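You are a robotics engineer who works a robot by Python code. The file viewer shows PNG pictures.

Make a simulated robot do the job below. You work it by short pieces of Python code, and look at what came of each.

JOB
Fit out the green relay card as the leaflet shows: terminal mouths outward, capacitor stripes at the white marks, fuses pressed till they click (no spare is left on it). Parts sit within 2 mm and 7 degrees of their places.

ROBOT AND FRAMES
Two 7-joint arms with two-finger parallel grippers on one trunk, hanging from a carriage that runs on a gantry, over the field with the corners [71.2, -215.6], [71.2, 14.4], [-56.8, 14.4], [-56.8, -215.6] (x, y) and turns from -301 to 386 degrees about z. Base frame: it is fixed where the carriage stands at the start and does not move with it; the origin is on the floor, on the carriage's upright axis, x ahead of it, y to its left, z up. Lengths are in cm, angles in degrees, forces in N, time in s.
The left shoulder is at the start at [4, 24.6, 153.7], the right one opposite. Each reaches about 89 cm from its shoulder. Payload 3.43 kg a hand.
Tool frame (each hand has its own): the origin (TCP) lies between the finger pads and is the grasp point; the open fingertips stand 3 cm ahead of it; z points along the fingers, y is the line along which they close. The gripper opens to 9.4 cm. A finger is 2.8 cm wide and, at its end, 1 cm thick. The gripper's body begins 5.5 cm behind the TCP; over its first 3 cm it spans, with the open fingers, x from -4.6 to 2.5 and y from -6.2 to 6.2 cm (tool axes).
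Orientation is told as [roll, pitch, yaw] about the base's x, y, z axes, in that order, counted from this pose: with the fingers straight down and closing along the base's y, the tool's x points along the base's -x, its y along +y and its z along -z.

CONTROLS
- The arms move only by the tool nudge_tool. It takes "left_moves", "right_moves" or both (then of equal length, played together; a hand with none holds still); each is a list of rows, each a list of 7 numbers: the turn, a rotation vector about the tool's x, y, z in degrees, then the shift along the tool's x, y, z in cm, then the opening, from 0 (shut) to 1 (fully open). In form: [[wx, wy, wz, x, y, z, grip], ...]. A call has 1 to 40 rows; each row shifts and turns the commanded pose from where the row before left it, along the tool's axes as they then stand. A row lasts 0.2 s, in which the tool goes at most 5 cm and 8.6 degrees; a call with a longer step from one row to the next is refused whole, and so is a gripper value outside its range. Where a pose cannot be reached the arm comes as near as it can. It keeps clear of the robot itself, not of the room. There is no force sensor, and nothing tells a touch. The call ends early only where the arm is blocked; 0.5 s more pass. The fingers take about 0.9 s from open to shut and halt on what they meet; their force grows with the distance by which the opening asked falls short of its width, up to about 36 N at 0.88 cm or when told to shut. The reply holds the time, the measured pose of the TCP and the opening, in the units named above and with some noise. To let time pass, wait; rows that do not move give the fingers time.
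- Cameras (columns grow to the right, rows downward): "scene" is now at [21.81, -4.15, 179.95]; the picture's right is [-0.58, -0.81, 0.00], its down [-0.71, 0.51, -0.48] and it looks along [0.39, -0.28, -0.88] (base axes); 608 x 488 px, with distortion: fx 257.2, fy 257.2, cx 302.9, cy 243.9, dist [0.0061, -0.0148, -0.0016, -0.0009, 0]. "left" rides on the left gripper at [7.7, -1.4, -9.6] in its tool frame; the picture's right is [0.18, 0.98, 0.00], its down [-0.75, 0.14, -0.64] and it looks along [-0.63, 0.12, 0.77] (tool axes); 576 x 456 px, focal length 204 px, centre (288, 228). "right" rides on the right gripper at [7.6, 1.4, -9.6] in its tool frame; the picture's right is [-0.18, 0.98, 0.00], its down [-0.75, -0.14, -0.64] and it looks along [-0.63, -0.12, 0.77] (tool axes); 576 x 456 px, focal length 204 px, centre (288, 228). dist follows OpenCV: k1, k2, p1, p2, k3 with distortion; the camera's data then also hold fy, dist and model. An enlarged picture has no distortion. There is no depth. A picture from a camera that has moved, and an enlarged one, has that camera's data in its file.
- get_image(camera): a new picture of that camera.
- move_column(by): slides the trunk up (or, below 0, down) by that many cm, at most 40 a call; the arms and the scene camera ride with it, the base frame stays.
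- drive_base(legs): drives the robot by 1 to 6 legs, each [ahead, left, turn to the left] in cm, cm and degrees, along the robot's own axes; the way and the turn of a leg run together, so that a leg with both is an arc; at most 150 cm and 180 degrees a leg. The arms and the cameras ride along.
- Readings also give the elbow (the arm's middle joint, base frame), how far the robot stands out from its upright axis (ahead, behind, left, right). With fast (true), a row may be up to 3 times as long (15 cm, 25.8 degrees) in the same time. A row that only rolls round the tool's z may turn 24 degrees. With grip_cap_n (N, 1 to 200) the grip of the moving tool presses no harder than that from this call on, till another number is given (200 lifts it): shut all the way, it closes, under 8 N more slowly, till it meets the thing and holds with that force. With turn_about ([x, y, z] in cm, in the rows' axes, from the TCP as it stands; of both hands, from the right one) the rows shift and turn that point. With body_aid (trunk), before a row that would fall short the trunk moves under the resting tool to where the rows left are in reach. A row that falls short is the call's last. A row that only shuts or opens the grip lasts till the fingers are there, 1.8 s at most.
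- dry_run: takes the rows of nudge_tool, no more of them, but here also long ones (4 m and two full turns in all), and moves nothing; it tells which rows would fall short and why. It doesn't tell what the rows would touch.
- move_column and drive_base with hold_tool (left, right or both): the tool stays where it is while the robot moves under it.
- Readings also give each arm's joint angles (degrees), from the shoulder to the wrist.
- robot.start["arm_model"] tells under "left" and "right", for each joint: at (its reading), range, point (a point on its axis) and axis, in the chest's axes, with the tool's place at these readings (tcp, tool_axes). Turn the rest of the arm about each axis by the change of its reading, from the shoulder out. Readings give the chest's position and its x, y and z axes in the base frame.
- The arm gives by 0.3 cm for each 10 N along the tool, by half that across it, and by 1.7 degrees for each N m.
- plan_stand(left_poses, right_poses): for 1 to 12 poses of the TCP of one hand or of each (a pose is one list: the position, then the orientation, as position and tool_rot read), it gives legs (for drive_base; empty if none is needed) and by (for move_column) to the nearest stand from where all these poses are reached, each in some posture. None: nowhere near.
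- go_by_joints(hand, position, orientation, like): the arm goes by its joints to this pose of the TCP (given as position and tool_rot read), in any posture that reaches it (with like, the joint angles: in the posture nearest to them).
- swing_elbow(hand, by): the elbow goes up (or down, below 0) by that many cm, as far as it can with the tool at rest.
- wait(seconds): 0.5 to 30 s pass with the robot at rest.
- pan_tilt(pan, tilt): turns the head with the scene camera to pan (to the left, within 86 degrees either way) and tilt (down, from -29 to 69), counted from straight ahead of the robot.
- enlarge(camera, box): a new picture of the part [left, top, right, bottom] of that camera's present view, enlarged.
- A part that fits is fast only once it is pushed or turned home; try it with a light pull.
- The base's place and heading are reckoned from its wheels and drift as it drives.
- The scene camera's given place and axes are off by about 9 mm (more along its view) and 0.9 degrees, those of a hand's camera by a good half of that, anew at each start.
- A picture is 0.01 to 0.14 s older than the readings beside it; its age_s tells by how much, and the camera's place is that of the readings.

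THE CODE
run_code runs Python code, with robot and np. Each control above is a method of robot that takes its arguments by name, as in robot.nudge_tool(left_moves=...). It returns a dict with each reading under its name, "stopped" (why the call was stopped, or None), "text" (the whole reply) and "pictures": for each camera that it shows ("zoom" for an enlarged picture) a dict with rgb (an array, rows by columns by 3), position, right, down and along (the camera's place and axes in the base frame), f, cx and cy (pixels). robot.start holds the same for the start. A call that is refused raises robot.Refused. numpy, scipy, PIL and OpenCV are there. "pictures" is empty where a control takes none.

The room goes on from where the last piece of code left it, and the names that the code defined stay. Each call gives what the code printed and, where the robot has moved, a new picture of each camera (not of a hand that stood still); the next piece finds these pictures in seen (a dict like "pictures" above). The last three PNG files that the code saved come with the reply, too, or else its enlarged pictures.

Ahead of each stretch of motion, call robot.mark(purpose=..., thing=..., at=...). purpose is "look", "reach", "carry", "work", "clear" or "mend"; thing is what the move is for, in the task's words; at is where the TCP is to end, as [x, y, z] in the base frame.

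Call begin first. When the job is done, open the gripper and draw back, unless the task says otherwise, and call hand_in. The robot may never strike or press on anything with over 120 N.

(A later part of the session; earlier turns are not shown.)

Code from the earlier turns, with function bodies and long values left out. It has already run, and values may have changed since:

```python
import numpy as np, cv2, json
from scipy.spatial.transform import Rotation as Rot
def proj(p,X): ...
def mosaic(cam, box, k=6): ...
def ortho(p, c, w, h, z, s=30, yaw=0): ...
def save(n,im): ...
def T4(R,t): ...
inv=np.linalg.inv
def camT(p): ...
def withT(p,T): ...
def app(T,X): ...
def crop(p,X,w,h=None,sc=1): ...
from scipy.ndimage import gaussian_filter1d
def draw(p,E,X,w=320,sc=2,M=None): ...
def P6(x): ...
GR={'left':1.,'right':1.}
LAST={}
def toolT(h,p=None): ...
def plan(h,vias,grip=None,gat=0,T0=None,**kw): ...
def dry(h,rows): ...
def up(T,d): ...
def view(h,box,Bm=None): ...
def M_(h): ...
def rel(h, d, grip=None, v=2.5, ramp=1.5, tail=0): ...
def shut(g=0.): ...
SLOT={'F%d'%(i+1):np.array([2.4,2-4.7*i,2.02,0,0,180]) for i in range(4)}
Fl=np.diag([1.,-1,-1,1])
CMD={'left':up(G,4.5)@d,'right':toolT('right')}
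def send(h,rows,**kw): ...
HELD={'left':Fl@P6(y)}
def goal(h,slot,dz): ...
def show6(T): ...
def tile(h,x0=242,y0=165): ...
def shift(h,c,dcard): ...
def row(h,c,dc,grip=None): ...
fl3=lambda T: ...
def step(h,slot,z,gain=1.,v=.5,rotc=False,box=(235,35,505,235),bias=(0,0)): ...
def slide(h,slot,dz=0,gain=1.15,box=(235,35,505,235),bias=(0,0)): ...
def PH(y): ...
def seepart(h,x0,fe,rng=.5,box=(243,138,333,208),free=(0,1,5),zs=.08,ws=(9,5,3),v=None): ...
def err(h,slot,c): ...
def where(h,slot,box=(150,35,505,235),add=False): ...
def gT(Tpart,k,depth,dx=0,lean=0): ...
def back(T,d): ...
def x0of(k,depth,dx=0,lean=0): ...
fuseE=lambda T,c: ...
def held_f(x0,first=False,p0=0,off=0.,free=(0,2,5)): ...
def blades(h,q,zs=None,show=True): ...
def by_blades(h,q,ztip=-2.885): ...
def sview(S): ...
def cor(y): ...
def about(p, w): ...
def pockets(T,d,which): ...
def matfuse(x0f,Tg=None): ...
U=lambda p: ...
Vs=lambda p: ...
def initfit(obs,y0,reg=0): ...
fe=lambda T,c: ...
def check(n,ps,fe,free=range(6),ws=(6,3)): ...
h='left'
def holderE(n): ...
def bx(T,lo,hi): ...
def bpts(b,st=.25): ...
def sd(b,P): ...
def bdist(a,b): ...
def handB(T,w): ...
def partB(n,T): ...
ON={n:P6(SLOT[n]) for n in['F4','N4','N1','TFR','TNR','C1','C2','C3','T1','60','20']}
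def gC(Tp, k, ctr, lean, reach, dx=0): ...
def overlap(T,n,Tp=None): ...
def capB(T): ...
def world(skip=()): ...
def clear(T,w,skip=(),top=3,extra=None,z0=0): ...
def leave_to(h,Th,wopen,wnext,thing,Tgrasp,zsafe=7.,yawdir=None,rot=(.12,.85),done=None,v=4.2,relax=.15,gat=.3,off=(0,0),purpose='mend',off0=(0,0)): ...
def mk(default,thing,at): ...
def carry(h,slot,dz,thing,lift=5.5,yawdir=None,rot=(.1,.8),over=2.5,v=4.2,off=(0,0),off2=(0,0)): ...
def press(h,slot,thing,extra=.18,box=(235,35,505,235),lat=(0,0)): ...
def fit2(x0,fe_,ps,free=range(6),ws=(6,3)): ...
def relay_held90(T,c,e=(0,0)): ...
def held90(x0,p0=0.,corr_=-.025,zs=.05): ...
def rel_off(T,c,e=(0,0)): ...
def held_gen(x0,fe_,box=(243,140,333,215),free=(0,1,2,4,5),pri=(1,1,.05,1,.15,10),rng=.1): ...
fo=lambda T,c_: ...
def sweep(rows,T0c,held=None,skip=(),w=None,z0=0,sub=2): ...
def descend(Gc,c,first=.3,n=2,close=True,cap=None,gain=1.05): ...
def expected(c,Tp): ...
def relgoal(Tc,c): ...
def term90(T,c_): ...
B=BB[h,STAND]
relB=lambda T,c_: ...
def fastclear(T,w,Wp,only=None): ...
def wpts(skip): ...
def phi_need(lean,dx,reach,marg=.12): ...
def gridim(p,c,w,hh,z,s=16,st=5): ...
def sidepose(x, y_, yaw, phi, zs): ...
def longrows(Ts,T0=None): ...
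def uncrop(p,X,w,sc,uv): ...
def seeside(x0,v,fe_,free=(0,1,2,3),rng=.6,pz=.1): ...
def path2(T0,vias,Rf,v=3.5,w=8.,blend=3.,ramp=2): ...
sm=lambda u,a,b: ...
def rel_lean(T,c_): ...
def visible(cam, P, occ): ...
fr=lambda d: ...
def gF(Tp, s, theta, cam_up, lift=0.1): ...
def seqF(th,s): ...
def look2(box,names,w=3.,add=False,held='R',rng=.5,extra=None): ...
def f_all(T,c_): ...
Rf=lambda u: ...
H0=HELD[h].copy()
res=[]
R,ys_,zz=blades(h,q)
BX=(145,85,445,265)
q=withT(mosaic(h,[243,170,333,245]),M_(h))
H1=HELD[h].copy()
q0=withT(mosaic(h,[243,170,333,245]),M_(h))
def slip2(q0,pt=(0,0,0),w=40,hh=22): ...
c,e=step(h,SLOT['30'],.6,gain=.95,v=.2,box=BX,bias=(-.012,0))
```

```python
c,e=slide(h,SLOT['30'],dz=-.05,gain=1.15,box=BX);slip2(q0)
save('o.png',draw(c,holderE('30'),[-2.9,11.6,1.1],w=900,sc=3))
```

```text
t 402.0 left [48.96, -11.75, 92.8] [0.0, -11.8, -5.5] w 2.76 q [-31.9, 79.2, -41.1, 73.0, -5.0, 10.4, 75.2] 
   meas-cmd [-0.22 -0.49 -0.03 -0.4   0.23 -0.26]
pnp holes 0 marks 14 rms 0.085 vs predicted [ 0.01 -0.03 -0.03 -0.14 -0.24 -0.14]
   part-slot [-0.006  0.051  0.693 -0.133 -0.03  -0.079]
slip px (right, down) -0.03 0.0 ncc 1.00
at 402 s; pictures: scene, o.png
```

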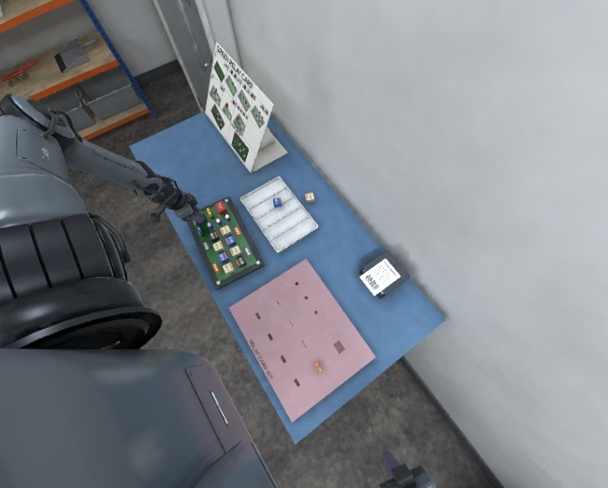

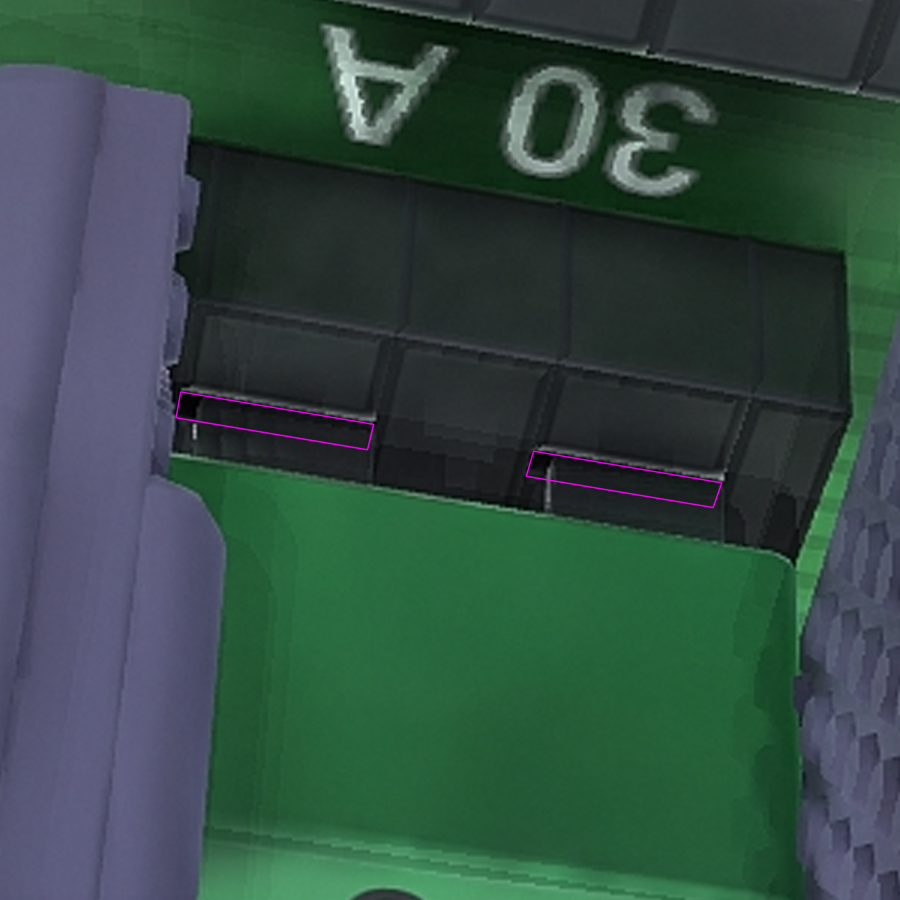

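```python
def push(h,slot,dz,thing,box,n=3,lat=(0,0)):
    c=LAST['c'];mk('work',thing,fl3(up(CMD[h],dz)))
    send(h,[row(h,c,[lat[0]/n,lat[1]/n,dz/n])]*n+[row(h,c,[0,0,0])]);c,e=where(h,slot,box=box);s=slip2(q0);return c,e,s
c,e,s=push(h,SLOT['30'],-.55,'green 30 A fuse',BX,n=2,lat=(0,-.03))
if e[2]<.5 and abs(s)<3: c,e,s=push(h,SLOT['30'],-.8,'green 30 A fuse',BX,n=3)
save('o.png',crop(c,[-2.9,11.6,1.6],900,800,2.2))
```

```text
t 402.7 left [48.93, -11.71, 92.59] [-0.1, -12.0, -5.6] w 2.76 q [-31.3, 78.4, -41.1, 72.1, -5.4, 10.8, 74.4] 
   meas-cmd [-0.16 -0.63  0.07 -0.52  0.22 -0.54]
pnp holes 0 marks 14 rms 0.087 vs predicted [-0.02 -0.01 -0.14 -0.09 -0.34 -0.14]
   part-slot [-0.004  0.041  0.37  -0.242 -0.214 -0.098]
slip px (right, down) -0.05 -0.0 ncc 1.00
t 403.6 left [48.97, -11.8, 92.04] [-0.5, -11.7, -5.7] w 2.76 q [-30.1, 77.3, -41.1, 70.9, -6.6, 11.3, 73.3] 
   meas-cmd [ 0.15 -0.32  0.18 -0.58  0.12 -0.81]
pnp holes 0 marks 13 rms 0.088 vs predicted [-0.15 -0.02 -0.1   0.02 -0.24 -0.19]
   part-slot [ 0.004  0.045 -0.029 -0.471 -0.029 -0.299]
slip px (right, down) -0.13 0.01 ncc 0.99
at 404 s; pictures: scene, left, o.png
```

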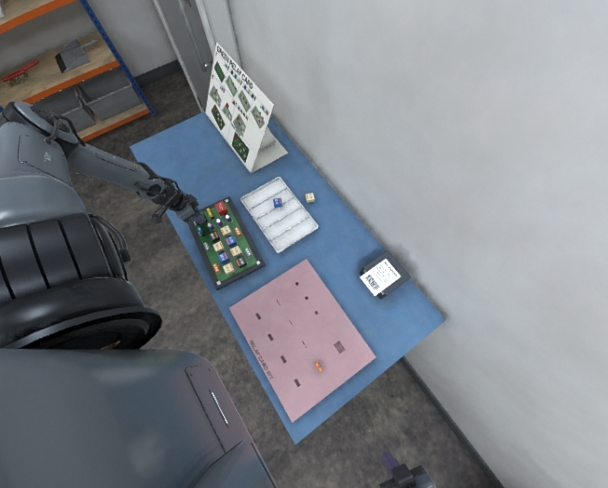

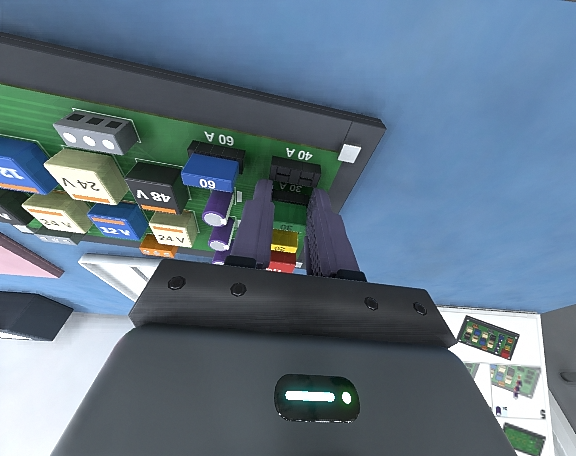

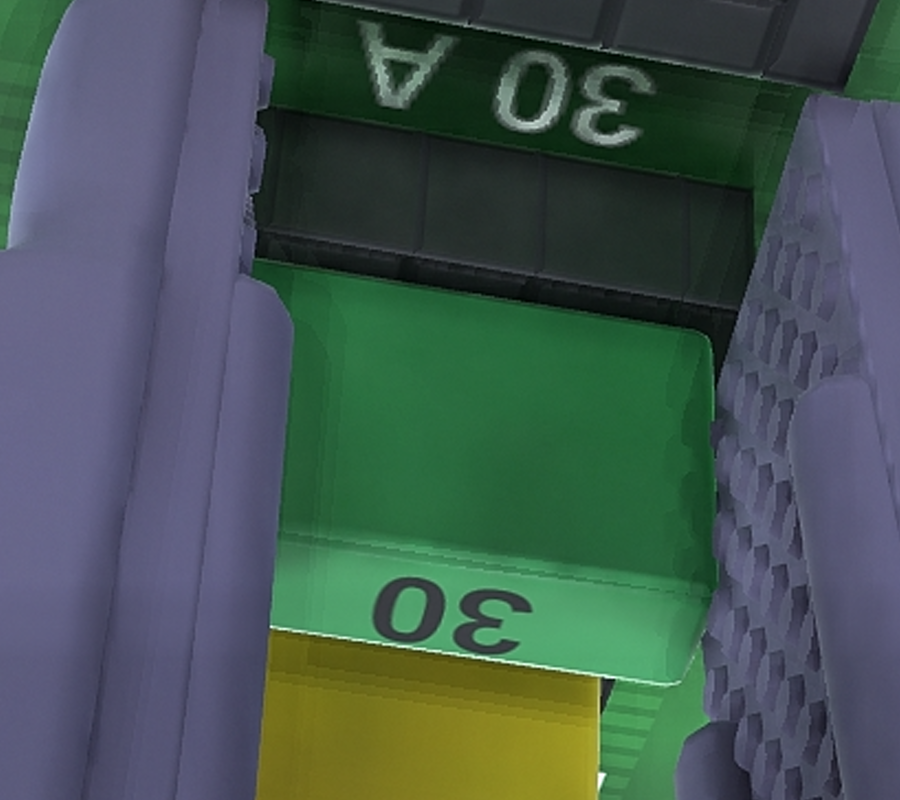

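```python
c,e,s=push(h,SLOT['30'],.97,'green 30 A fuse (light pull)',BX,n=3)
save('o.png',crop(c,[-2.9,11.6,1.6],700,600,1.7))
```

```text
t 404.5 left [48.98, -11.82, 92.05] [0.0, -11.7, -5.6] w 2.76 q [-30.5, 77.8, -41.1, 71.4, -6.5, 10.6, 73.6] 
   meas-cmd [-0.24 -0.03  0.06 -0.48  0.27  0.02]
pnp holes 0 marks 12 rms 0.094 vs predicted [-0.25 -0.13 -0.05 -0.1  -0.42 -0.18]
   part-slot [-0.     0.046 -0.023 -0.118  0.147 -0.223]
slip px (right, down) -0.02 0.0 ncc 1.00
at 405 s; pictures: scene, o.png
```

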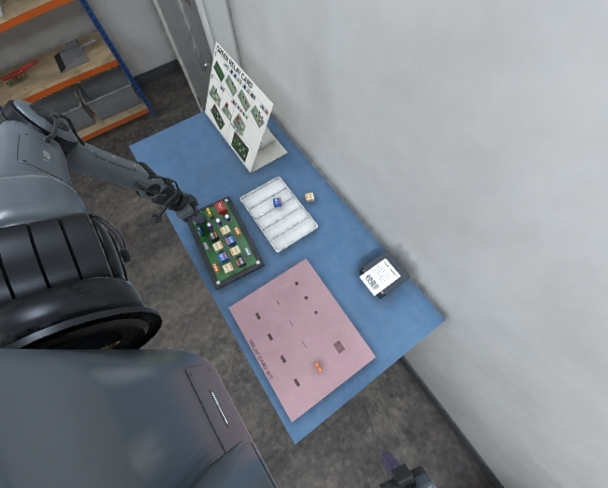

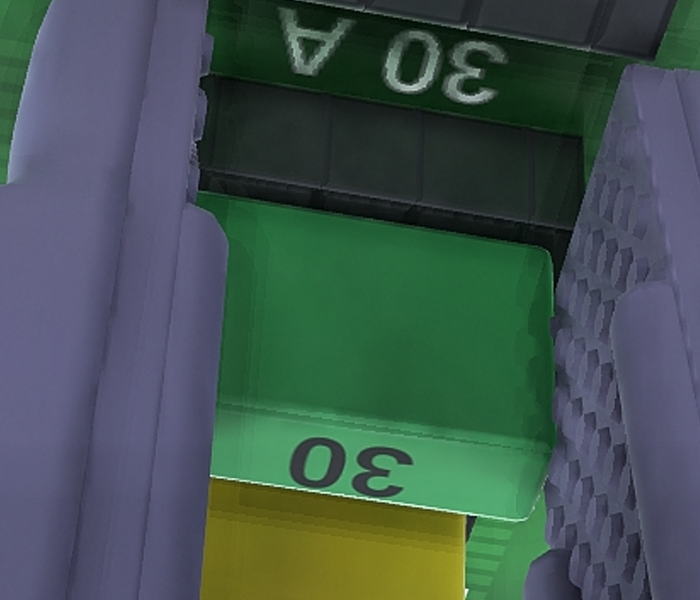

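```python
ON['30']=P6(SLOT['30']);c30=c
yo=np.array([9.7,-54.7,1.65,0,0,4.5]);G=B@gT(P6(yo),180,1.3);Th=back(G,3.3)
r=leave_to(h,Th,3.5,3.8,'orange 40 A fuse',G,zsafe=7.5,done='green 30 A fuse',relax=-.18,purpose='reach',rot=(.1,.7))
if r:
    v=view(h,[205,105,385,245]);y,v,E=seepart(h,yo,fuseE,rng=.8,v=v,free=(0,1,2,5),zs=.3)
    save('o.png',draw(v,E,y[:3],w=900,sc=1.5))
```

```text
t 405.8 left [49.1, -11.91, 92.2] [0.0, -11.7, -5.6] w 3.48 q [-30.5, 77.9, -41.0, 71.7, -6.6, 10.4, 73.8] 
   meas-cmd [-0.22 -0.15  0.09 -0.31  0.23 -0.2 ]
t 410.6 left [56.91, -79.26, 94.25] [0.5, -0.2, -1.0] w 3.79 q [32.1, 10.8, -89.6, 88.7, -72.4, -56.2, 156.9] 
   meas-cmd [-0.31 -0.2  -0.05 -0.53 -0.05 -0.13]
seen [  9.853 -54.888   1.521   0.      0.      4.938] off [ 0.15 -0.19 -0.13  0.    0.    0.44] med 0.17 inl 0.75 n 81
at 411 s; pictures: scene, left, o.png
```

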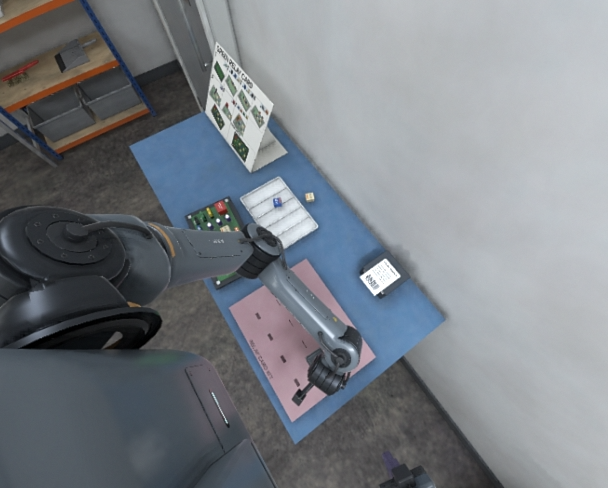

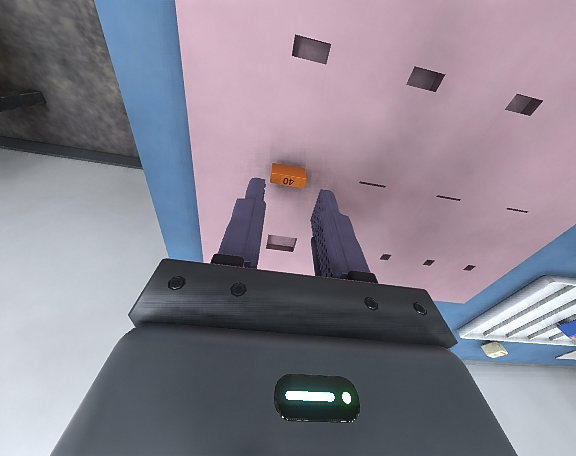

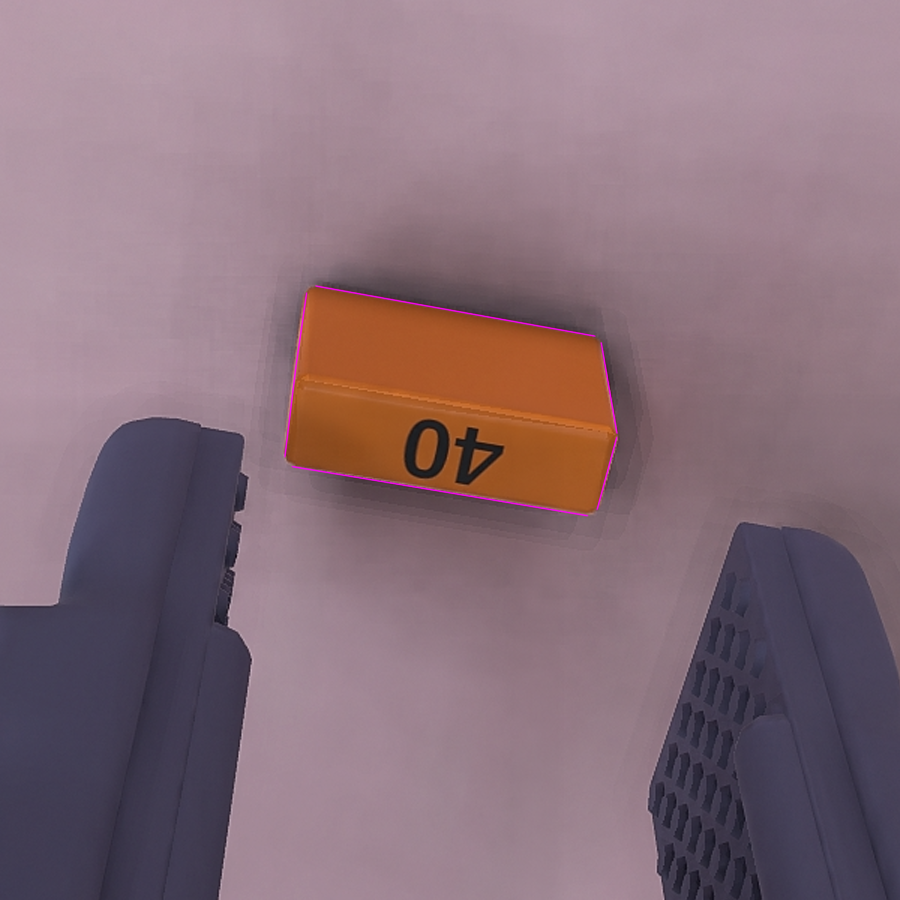

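```python
Gc=gT(P6(y),180,1.3);Tv=camT(v)@inv(M_(h));print(show6(inv(Gc)@Tv))
send(h,rel(h,inv(Tv)@Gc,v=1.5)+[[0,0,0,0,0,0,GR[h]]])
v=view(h,[205,125,385,245]);y2,v,E=seepart(h,y,fuseE,rng=.3,v=v,free=(0,1,2,5),zs=.2);Tv=camT(v)@inv(M_(h));d=show6(inv(gT(P6(y2),180,1.3))@Tv);print(d)
save('o.png',draw(v,E,y2[:3],w=700,sc=1.3))
```

```text
[-0.397  0.142 -3.556 -0.307 -0.203  0.384]
t 412.1 left [56.56, -79.36, 90.57] [0.1, 0.3, -0.9] w 3.79 q [31.2, 10.7, -93.2, 83.1, -60.7, -54.1, 147.5] 
   meas-cmd [-0.24 -0.07  0.24 -0.53  0.04  0.07]
seen [  9.74  -54.896   1.581   0.      0.      4.779] off [-0.11 -0.01  0.06  0.    0.   -0.16] med 0.15 inl 1.00 n 83
[-0.101  0.077  0.259  0.068  0.132  0.132]
at 412 s; pictures: scene, left, o.png
```

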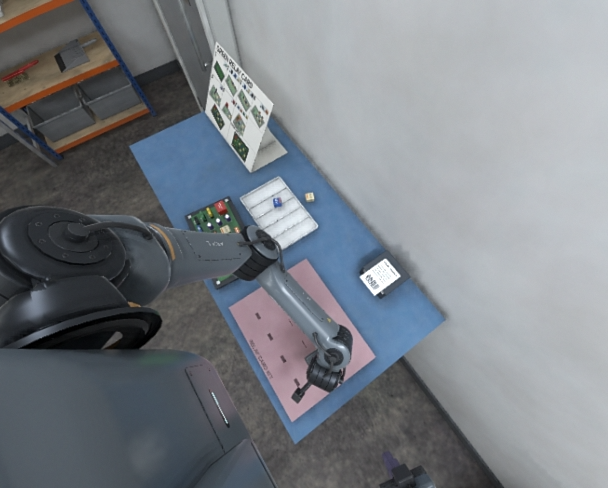

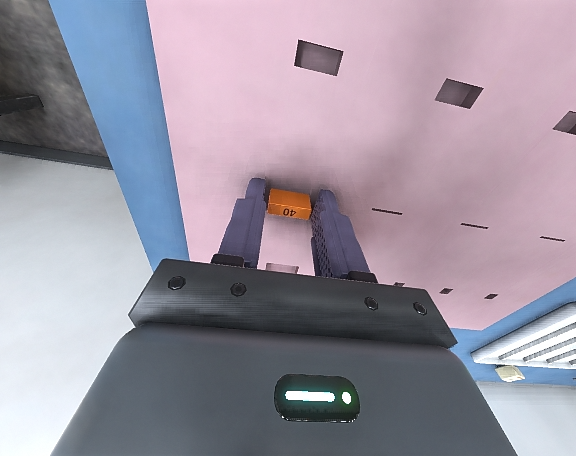

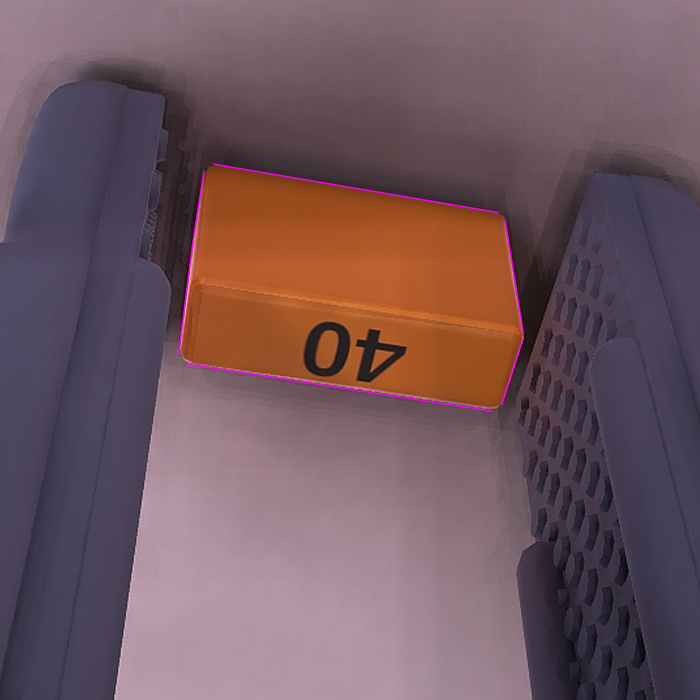

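```python
send(h,shut(),grip_cap_n=12)
Tv=toolT(h);S0=mosaic('scene',[220,250,390,430]);v0=view(h,[175,35,505,245])
mk('carry','orange 40 A fuse',fl3(B@gT(P6(SLOT['40']),180,1.55)))
send(h,rel(h,shift(h,v0,[0,0,1.3]),v=.5,ramp=1,tail=1))
v=view(h,[175,35,505,245]);S1=mosaic('scene',[220,250,390,430])
print(show6(camT(v0)@inv(M_(h))),show6(camT(v)@inv(M_(h))))
a=ortho(v0,[4.5,-52],14,14,-.5,40);b=ortho(v,[4.5,-52],14,14,-.5,40)
dS=np.abs(S0['rgb'].astype(int)-S1['rgb'][:S0['rgb'].shape[0],:S0['rgb'].shape[1]]).max(2).clip(0,80)*3 if S0['rgb'].shape==S1['rgb'].shape else np.zeros((10,10))
save('o.png',np.hstack([a,b,cv2.resize(np.dstack([dS.astype(np.uint8)]*3),(560,560),interpolation=cv2.INTER_AREA)]))
```

```text
t 413.4 left [56.57, -79.39, 90.57] [-0.4, 0.3, -0.6] w 2.83 q [31.2, 10.9, -93.1, 83.2, -60.3, -53.9, 147.4] 
   meas-cmd [-0.04 -0.02 -0.04 -0.53  0.07  0.09]
t 414.6 left [56.51, -79.39, 91.99] [-0.3, 0.2, -0.7] w 2.82 q [31.0, 11.3, -91.2, 85.7, -64.6, -55.3, 150.3] 
   meas-cmd [-0.11 -0.18  0.   -0.46  0.12 -0.09]
[   9.826  -54.779    3.001 -179.73    -0.182 -175.08 ] [   9.758  -54.739    4.483 -179.802   -0.03  -175.121]
at 415 s; pictures: scene, left, o.png
```

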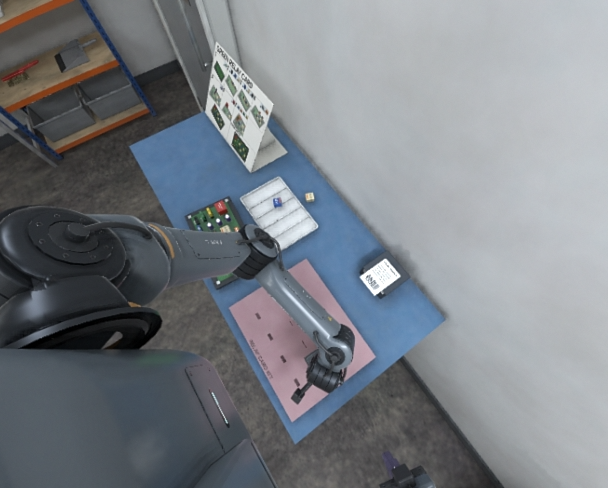

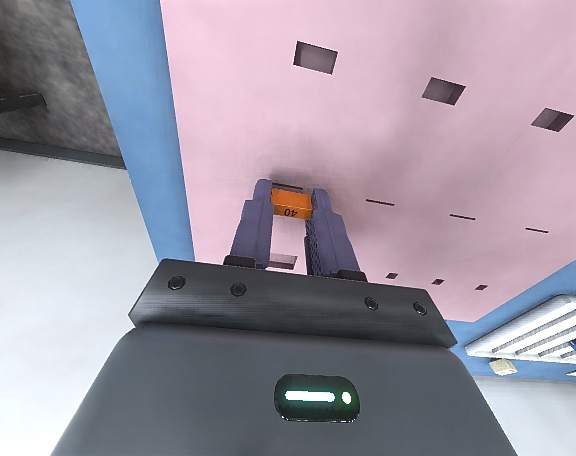

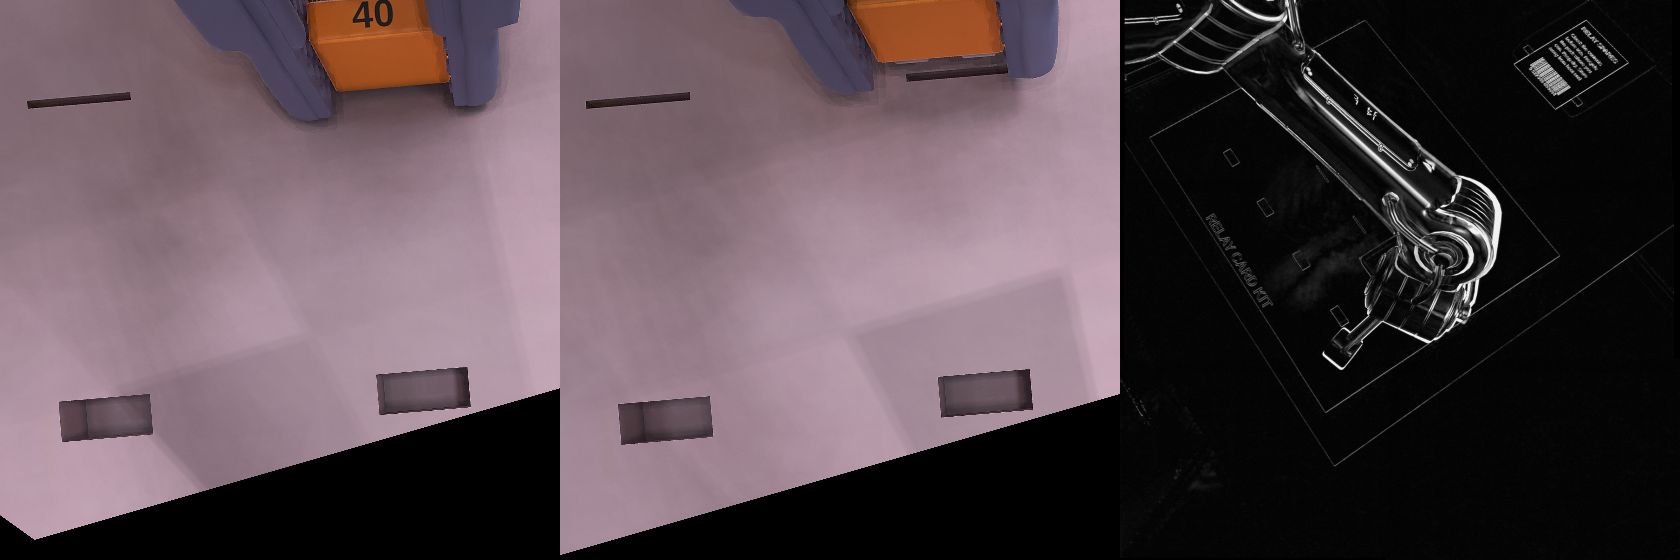

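```python
x0=x0of(180,1.55,-.1);q,E=held_f(x0,first=True);yo_=LAST['y'].copy()
Tg_=goal(h,SLOT['40'],1.8);T0=CMD[h];z=B[2,3]+7.2+1.45+1.5
rows=plan(h,[[*T0[:2,3],z],[Tg_[0,3]-.3,Tg_[1,3],z],Tg_],T0=T0,rot=(.1,.8),blend=3.,ramp=2.5,v=4.2)
Tv=camT(v)@inv(M_(h));T=Tv.copy();o=[]
for r_ in rows:
    T=T@T4(Rot.from_rotvec(r_[:3],degrees=True).as_matrix(),r_[3:6]);ex={'held':bx(T@HELD[h],[-.45,-1.45,-2.9],[.45,1.45,0])}
    o+=[a for a in clear(T,2.8,top=8,extra=ex) if a[2]!='floor'][:1]
print(len(rows),o)
if 'every row' in dry(h,rows):
    send(h,rows,grip_cap_n=200)
    q,E=held_f(yo_);by_blades(h,q)
    BX=(145,105,445,275);c,e=where(h,SLOT['40'],box=BX)
    save('o.png',np.hstack([draw(q,E,[0,0,3],w=700,sc=1.8),draw(c,holderE('40'),[-5.8,11.6,1.1],w=700,sc=1.5)]))
```

```text
inhand [   0.237   -0.03    -1.282    0.05     0.    -179.764    0.       0.   ] med 0.10 inl 0.96 n 47
21 [(1.16, 'tip-', '30'), (0.45, 'tip-', '30')]
dry 21 every row is in reach
t 419.3 left [48.13, -11.58, 94.12] [0.1, -0.2, -5.6] w 2.8 q [18.9, 84.0, -94.7, 75.6, -14.2, 8.3, 82.3] 
   meas-cmd [-0.01 -0.27 -0.16 -0.41  0.22 -0.18]
inhand [   0.061   -0.03    -1.513    0.05     0.    -179.985    0.       0.   ] med 0.10 inl 0.86 n 51
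z edges [(np.float64(-3.1), 1.1), (np.float64(-2.89), 4.4), (np.float64(-2.75), 20.0)]
blade edges [-1.123 -0.331  0.36   1.18 ] pitch 1.497 tip -2.8 held [  -0.476   -0.176   -2.397   -0.05     0.    -179.985]
z edges [(np.float64(-3.21), 1.1), (np.float64(-2.98), 4.4), (np.float64(-2.84), 19.5)]
blade edges [-1.216 -0.406  0.471  1.265] pitch 1.679 tip -2.84 held [  -0.085   -0.113   -1.65    -0.05     0.    -179.985]
pnp holes 0 marks 12 rms 0.055 vs predicted [-0.07  0.05 -0.04 -0.02 -0.16 -0.14]
   part-slot [ 0.567  0.261  1.627  0.038 -0.338 -0.008]
at 419 s; pictures: scene, left, o.png
```

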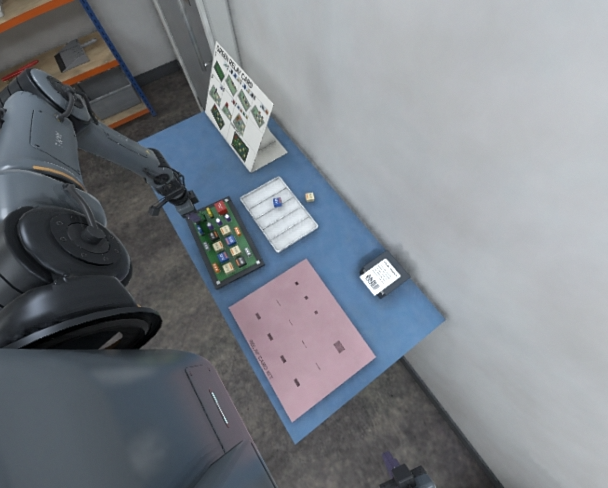

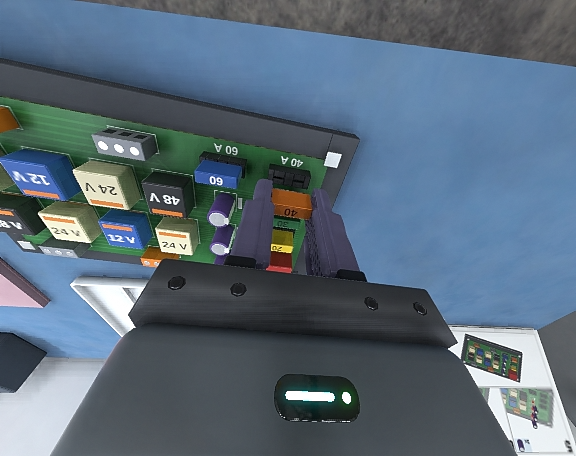

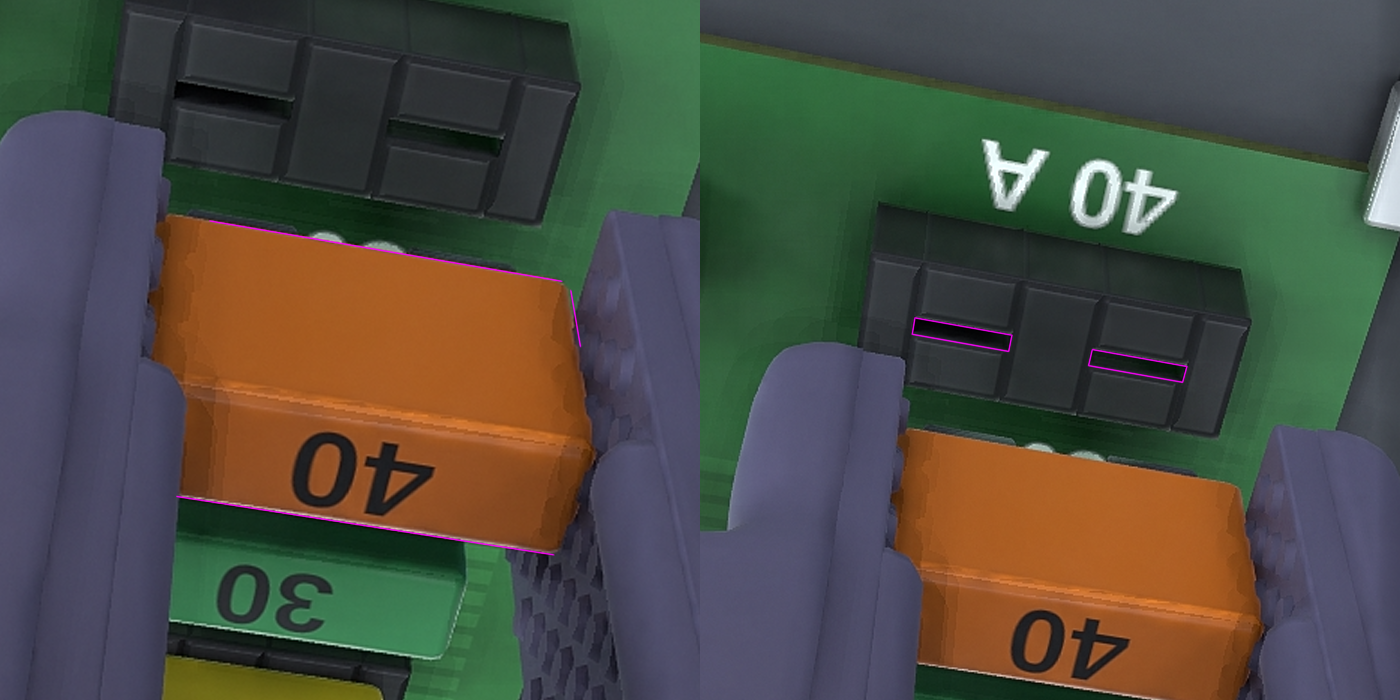

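```python
HELD[h]=Fl@PH([.10,-.03,-1.46,.05,0,-179.9])
Rs_=[];Ys=[]
for i in range(6):
    q=withT(tile(h),M_(h));R,ys_,zz=blades(h,q);Rs_.append(R)
R=np.mean(Rs_,0);q_,E=held_f(np.array([.10,-.03,-1.46,.05,0,-179.9]),free=(0,5));print(LAST['y'])
HELD[h]=Fl@PH([.10,-.03,-1.46,.05,0,-179.9])
for z0_ in(-2.86,-2.83,-2.8):
    ln=R[(abs(zz-z0_)<.016)].mean(0);gy=np.linalg.norm(gaussian_filter1d(ln,1.5,axis=0,order=1),axis=1)
    print(z0_,[(round(float(ys_[i]),3),round(float(gy[i]),1)) for i in range(3,len(ys_)-3) if gy[i]==gy[max(0,i-8):i+9].max() and gy[i]>.8])
save('o.png',cv2.resize(np.clip(R[::-1]*2.2,0,255).astype(np.uint8),None,fx=2.4,fy=5))
```

```text
z edges [(np.float64(-3.09), 1.0), (np.float64(-2.87), 4.3), (np.float64(-2.74), 20.1)]
z edges [(np.float64(-3.09), 1.1), (np.float64(-2.87), 4.5), (np.float64(-2.74), 21.1)]
z edges [(np.float64(-3.09), 1.1), (np.float64(-2.87), 4.4), (np.float64(-2.74), 20.6)]
z edges [(np.float64(-3.09), 1.0), (np.float64(-2.87), 4.1), (np.float64(-2.74), 19.5)]
z edges [(np.float64(-3.09), 1.1), (np.float64(-2.87), 4.3), (np.float64(-2.74), 20.3)]
z edges [(np.float64(-3.09), 1.1), (np.float64(-2.87), 4.6), (np.float64(-2.74), 21.6)]
inhand [   0.096   -0.03    -1.46     0.05     0.    -180.005    0.       0.   ] med 0.17 inl 0.94 n 48
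[   0.096   -0.03    -1.46     0.05     0.    -180.005]
-2.86 [(-1.435, 6.8), (-1.36, 6.6), (-1.205, 2.3), (-1.145, 1.5), (-1.03, 1.1), (-0.97, 1.5), (-0.9, 1.7), (-0.825, 1.4), (-0.78, 1.3), (-0.555, 1.3), (-0.445, 3.6), (-0.275, 6.7), (-0.135, 7.0), (0.145, 5.4), (0.25, 4.9), (0.31, 5.6), (0.395, 1.3), (0.455, 1.7), (0.63, 1.4), (0.75, 1.3), (0.855, 1.0), (0.975, 1.2), (1.18, 1.0), (1.375, 1.5)]
-2.83 [(-1.435, 7.7), (-1.36, 5.8), (-1.21, 2.9), (-0.435, 5.0), (-0.28, 14.6), (-0.115, 12.1), (-0.01, 0.8), (0.11, 9.4), (0.25, 5.5), (0.31, 12.4), (0.46, 2.2), (0.555, 1.1), (0.705, 1.3), (0.925, 1.5), (1.075, 0.9), (1.145, 1.9), (1.365, 1.2)]
-2.8 [(-1.435, 8.1), (-1.365, 5.0), (-1.225, 2.8), (-1.015, 0.9), (-0.795, 1.0), (-0.72, 1.0), (-0.64, 1.1), (-0.56, 1.1), (-0.43, 4.8), (-0.295, 15.7), (-0.11, 15.9), (0.09, 13.5), (0.245, 1.7), (0.31, 11.1), (0.59, 1.5), (0.67, 1.4), (0.745, 1.3), (0.92, 1.5), (1.075, 1.1), (1.18, 3.0), (1.365, 0.8)]
at 419 s; pictures: o.png
```

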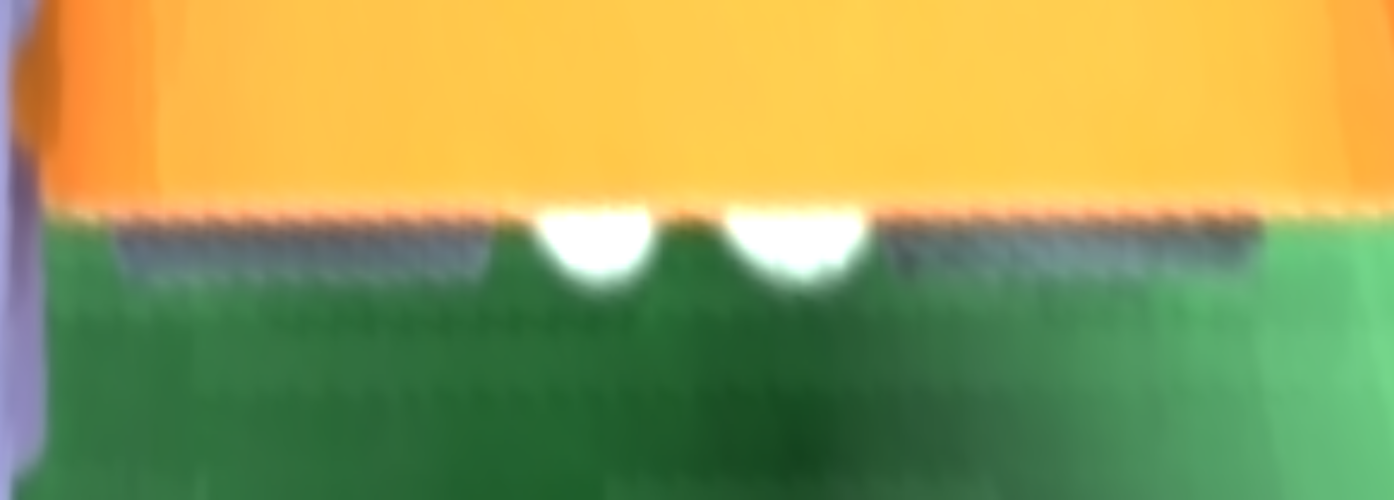

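```python
ln=R[(zz>-2.83)&(zz<-2.775)].mean(0);ch=(ln[:,2]+ln[:,0])/2/ln[:,1];gy=np.abs(gaussian_filter1d(ch,1.5,order=1));ed=[]
for y0 in(-1.22,-.43,.39,1.18):
    k=np.where(abs(ys_-y0)<.04)[0];j=k[gy[k].argmax()];w_=slice(j-4,j+5);ed.append((ys_[w_]*gy[w_]**2).sum()/(gy[w_]**2).sum())
ed=np.array(ed);pitch=(ed[2]+ed[3]-ed[0]-ed[1])/2;print(ed,pitch,ed.mean())
T=HELD[h];Pt=app(T,[0,ed.mean(),-2.87+2.885-2.9]);cam=q['position'];Pn=cam+(Pt-cam)*1.6/pitch;HELD[h]=T4(np.eye(3),Pn-app(T,[0,0,-2.9]))@T;print(show6(Fl@HELD[h]))
LAST['e']=err(h,SLOT['40'],c);print(LAST['e'])
q0=withT(mosaic(h,[243,170,333,245]),M_(h))
c,e=step(h,SLOT['40'],1.05,gain=.9,box=BX)
save('o.png',draw(c,holderE('40'),[-5.8,11.6,1.1],w=800,sc=2.8))
```

```text
[-1.216 -0.426  0.392  1.169] 1.6018138019223802 -0.020084906941394864
[   0.109   -0.008   -1.429   -0.05     0.    -179.9  ]
[ 0.372  0.156  1.847  0.037 -0.338  0.077]
t 420.3 left [47.82, -11.81, 93.34] [0.1, -0.2, -5.6] w 2.8 q [18.1, 82.8, -94.9, 74.6, -13.1, 8.1, 82.6] 
   meas-cmd [-0.04 -0.23 -0.22 -0.42  0.22 -0.22]
pnp holes 0 marks 7 rms 0.044 vs predicted [-0.08 -0.   -0.01 -0.12 -0.18 -0.09]
   part-slot [ 0.072 -0.097  1.034  0.044 -0.31   0.088]
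at 420 s; pictures: scene, left, o.png
```

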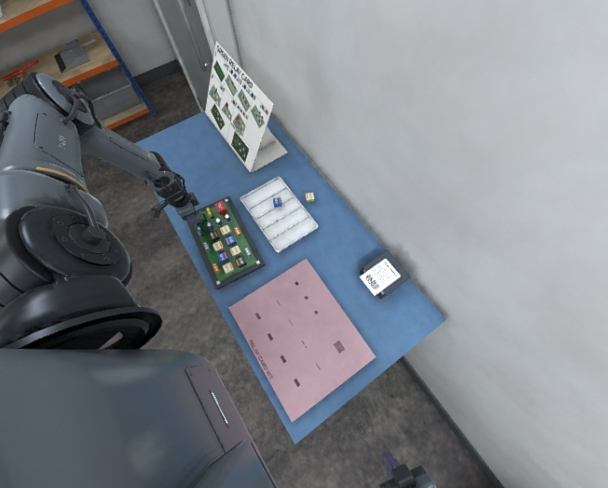

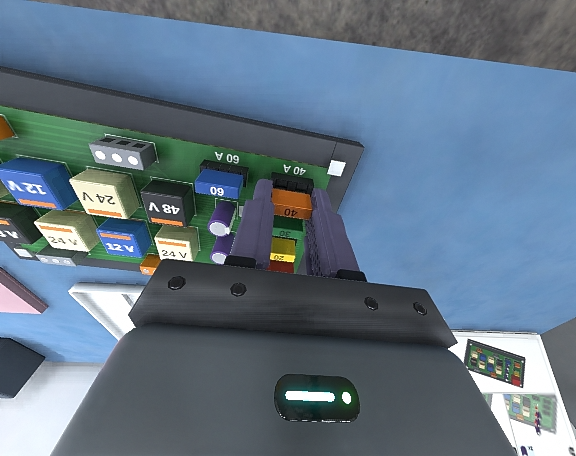

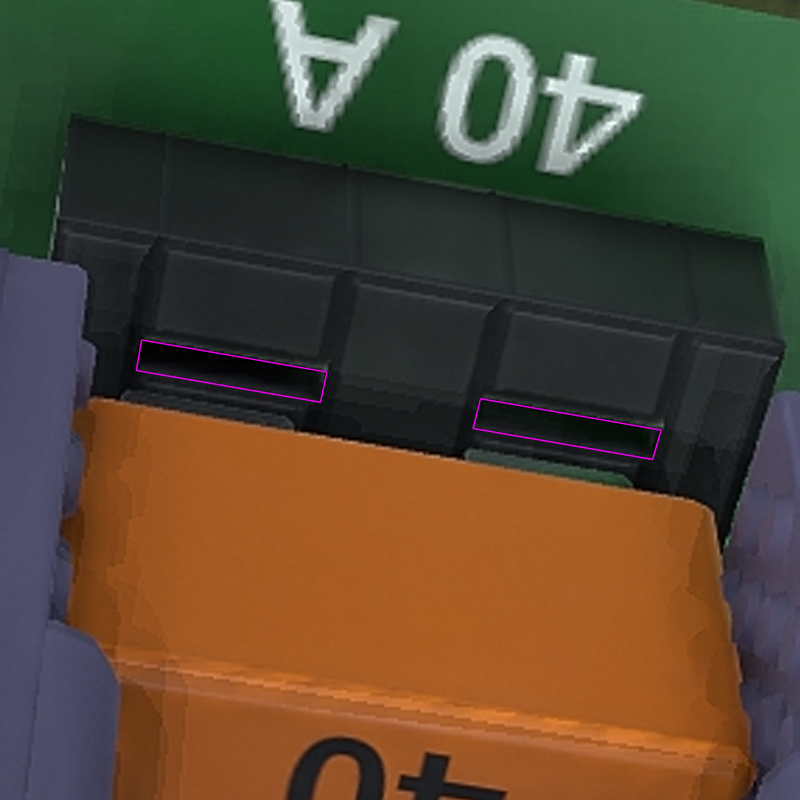

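```python
c,e=step(h,SLOT['40'],.62,gain=.7,v=.25,box=BX,bias=(-.02,0));slip2(q0)
save('o.png',draw(c,holderE('40'),[-5.8,11.6,1.1],w=800,sc=2.8))
```

```text
t 421.2 left [47.81, -11.76, 93.11] [0.0, -0.1, -5.6] w 2.8 q [23.5, 82.1, -101.8, 73.8, -11.8, 8.6, 83.8] 
   meas-cmd [ 0.08 -0.19 -0.33 -0.45  0.23 -0.42]
pnp holes 0 marks 7 rms 0.044 vs predicted [-0.1  -0.06  0.06 -0.16 -0.26 -0.11]
   part-slot [-0.02  -0.096  0.799 -0.073 -0.291  0.107]
slip px (right, down) -0.03 -0.04 ncc 1.00
at 421 s; pictures: scene, o.png
```

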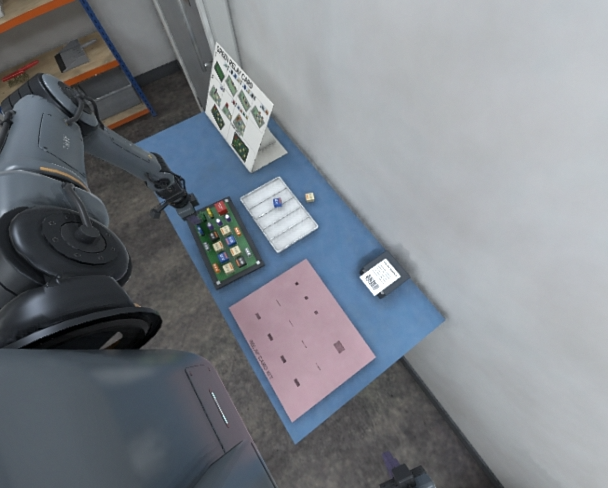

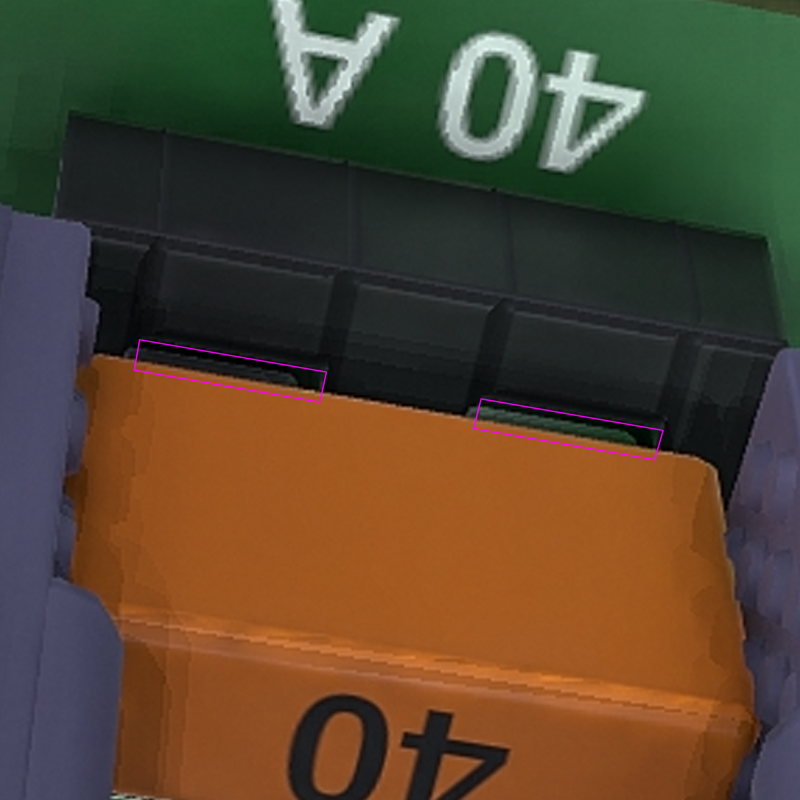

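```python
c,e=slide(h,SLOT['40'],dz=.08,gain=1.25,box=BX);slip2(q0)
if e[2]>.75 and abs(e[1])>.04: c,e=slide(h,SLOT['40'],dz=0,gain=1.25,box=BX)
save('o.png',draw(c,holderE('40'),[-5.8,11.6,1.1],w=800,sc=2.8))
```

```text
t 421.9 left [47.87, -11.77, 92.91] [0.1, -0.2, -5.6] w 2.8 q [23.4, 82.1, -101.8, 73.5, -11.6, 8.8, 83.7] 
   meas-cmd [ 0.02 -0.26 -0.15 -0.4   0.08 -0.25]
pnp holes 0 marks 8 rms 0.037 vs predicted [-0.1   0.03 -0.1  -0.07 -0.2  -0.12]
   part-slot [-0.024  0.003  0.745 -0.038 -0.366  0.108]
slip px (right, down) -0.01 -0.02 ncc 1.00
at 422 s; pictures: scene, o.png
```

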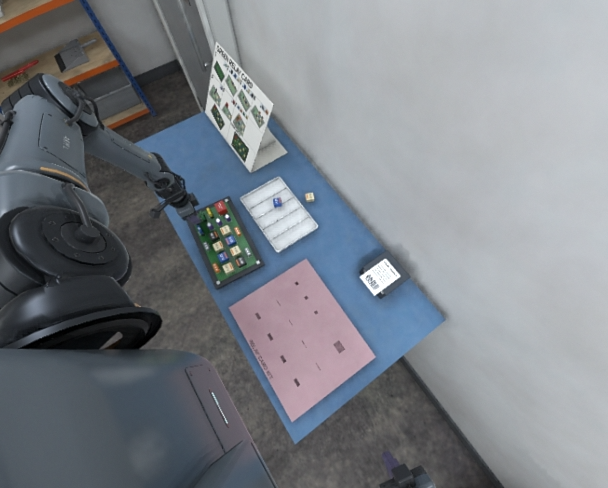

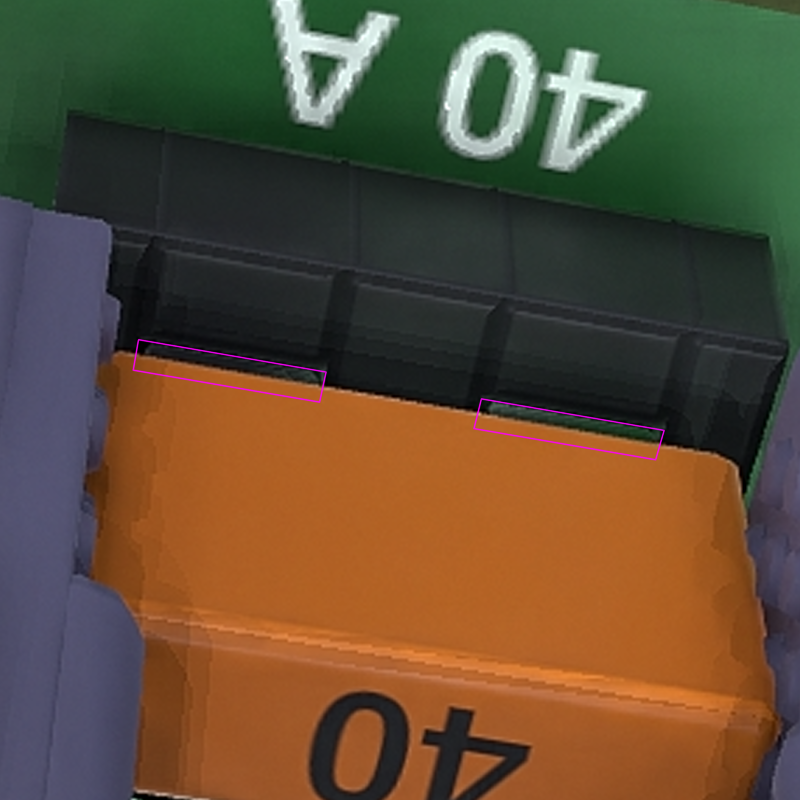

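```python
c,e,s=push(h,SLOT['40'],-.65,'orange 40 A fuse',BX,n=2)
if e[2]<.55 and abs(s)<3: c,e,s=push(h,SLOT['40'],-.9,'orange 40 A fuse',BX,n=3)
save('o.png',crop(c,[-5.8,11.6,1.6],800,700,2.))
```

```text
t 422.6 left [47.75, -11.6, 92.65] [0.1, -0.2, -5.6] w 2.8 q [23.1, 81.5, -101.8, 72.9, -11.3, 9.0, 83.9] 
   meas-cmd [ 0.03 -0.35 -0.17 -0.48  0.16 -0.55]
pnp holes 0 marks 9 rms 0.040 vs predicted [-0.05  0.05 -0.1  -0.09 -0.2  -0.24]
   part-slot [-0.024  0.042  0.477 -0.041 -0.408  0.143]
slip px (right, down) -0.05 -0.01 ncc 1.00
t 423.5 left [47.75, -11.69, 92.16] [-0.1, -0.3, -5.6] w 2.8 q [22.7, 80.5, -101.7, 71.7, -11.1, 9.4, 84.1] 
   meas-cmd [ 0.23 -0.31 -0.31 -0.4   0.18 -1.1 ]
pnp holes 0 marks 9 rms 0.051 vs predicted [-0.1   0.02  0.05 -0.11 -0.22 -0.08]
   part-slot [-0.02   0.042  0.007 -0.166 -0.392  0.152]
slip px (right, down) -0.15 -0.06 ncc 1.00
at 424 s; pictures: scene, left, o.png
```

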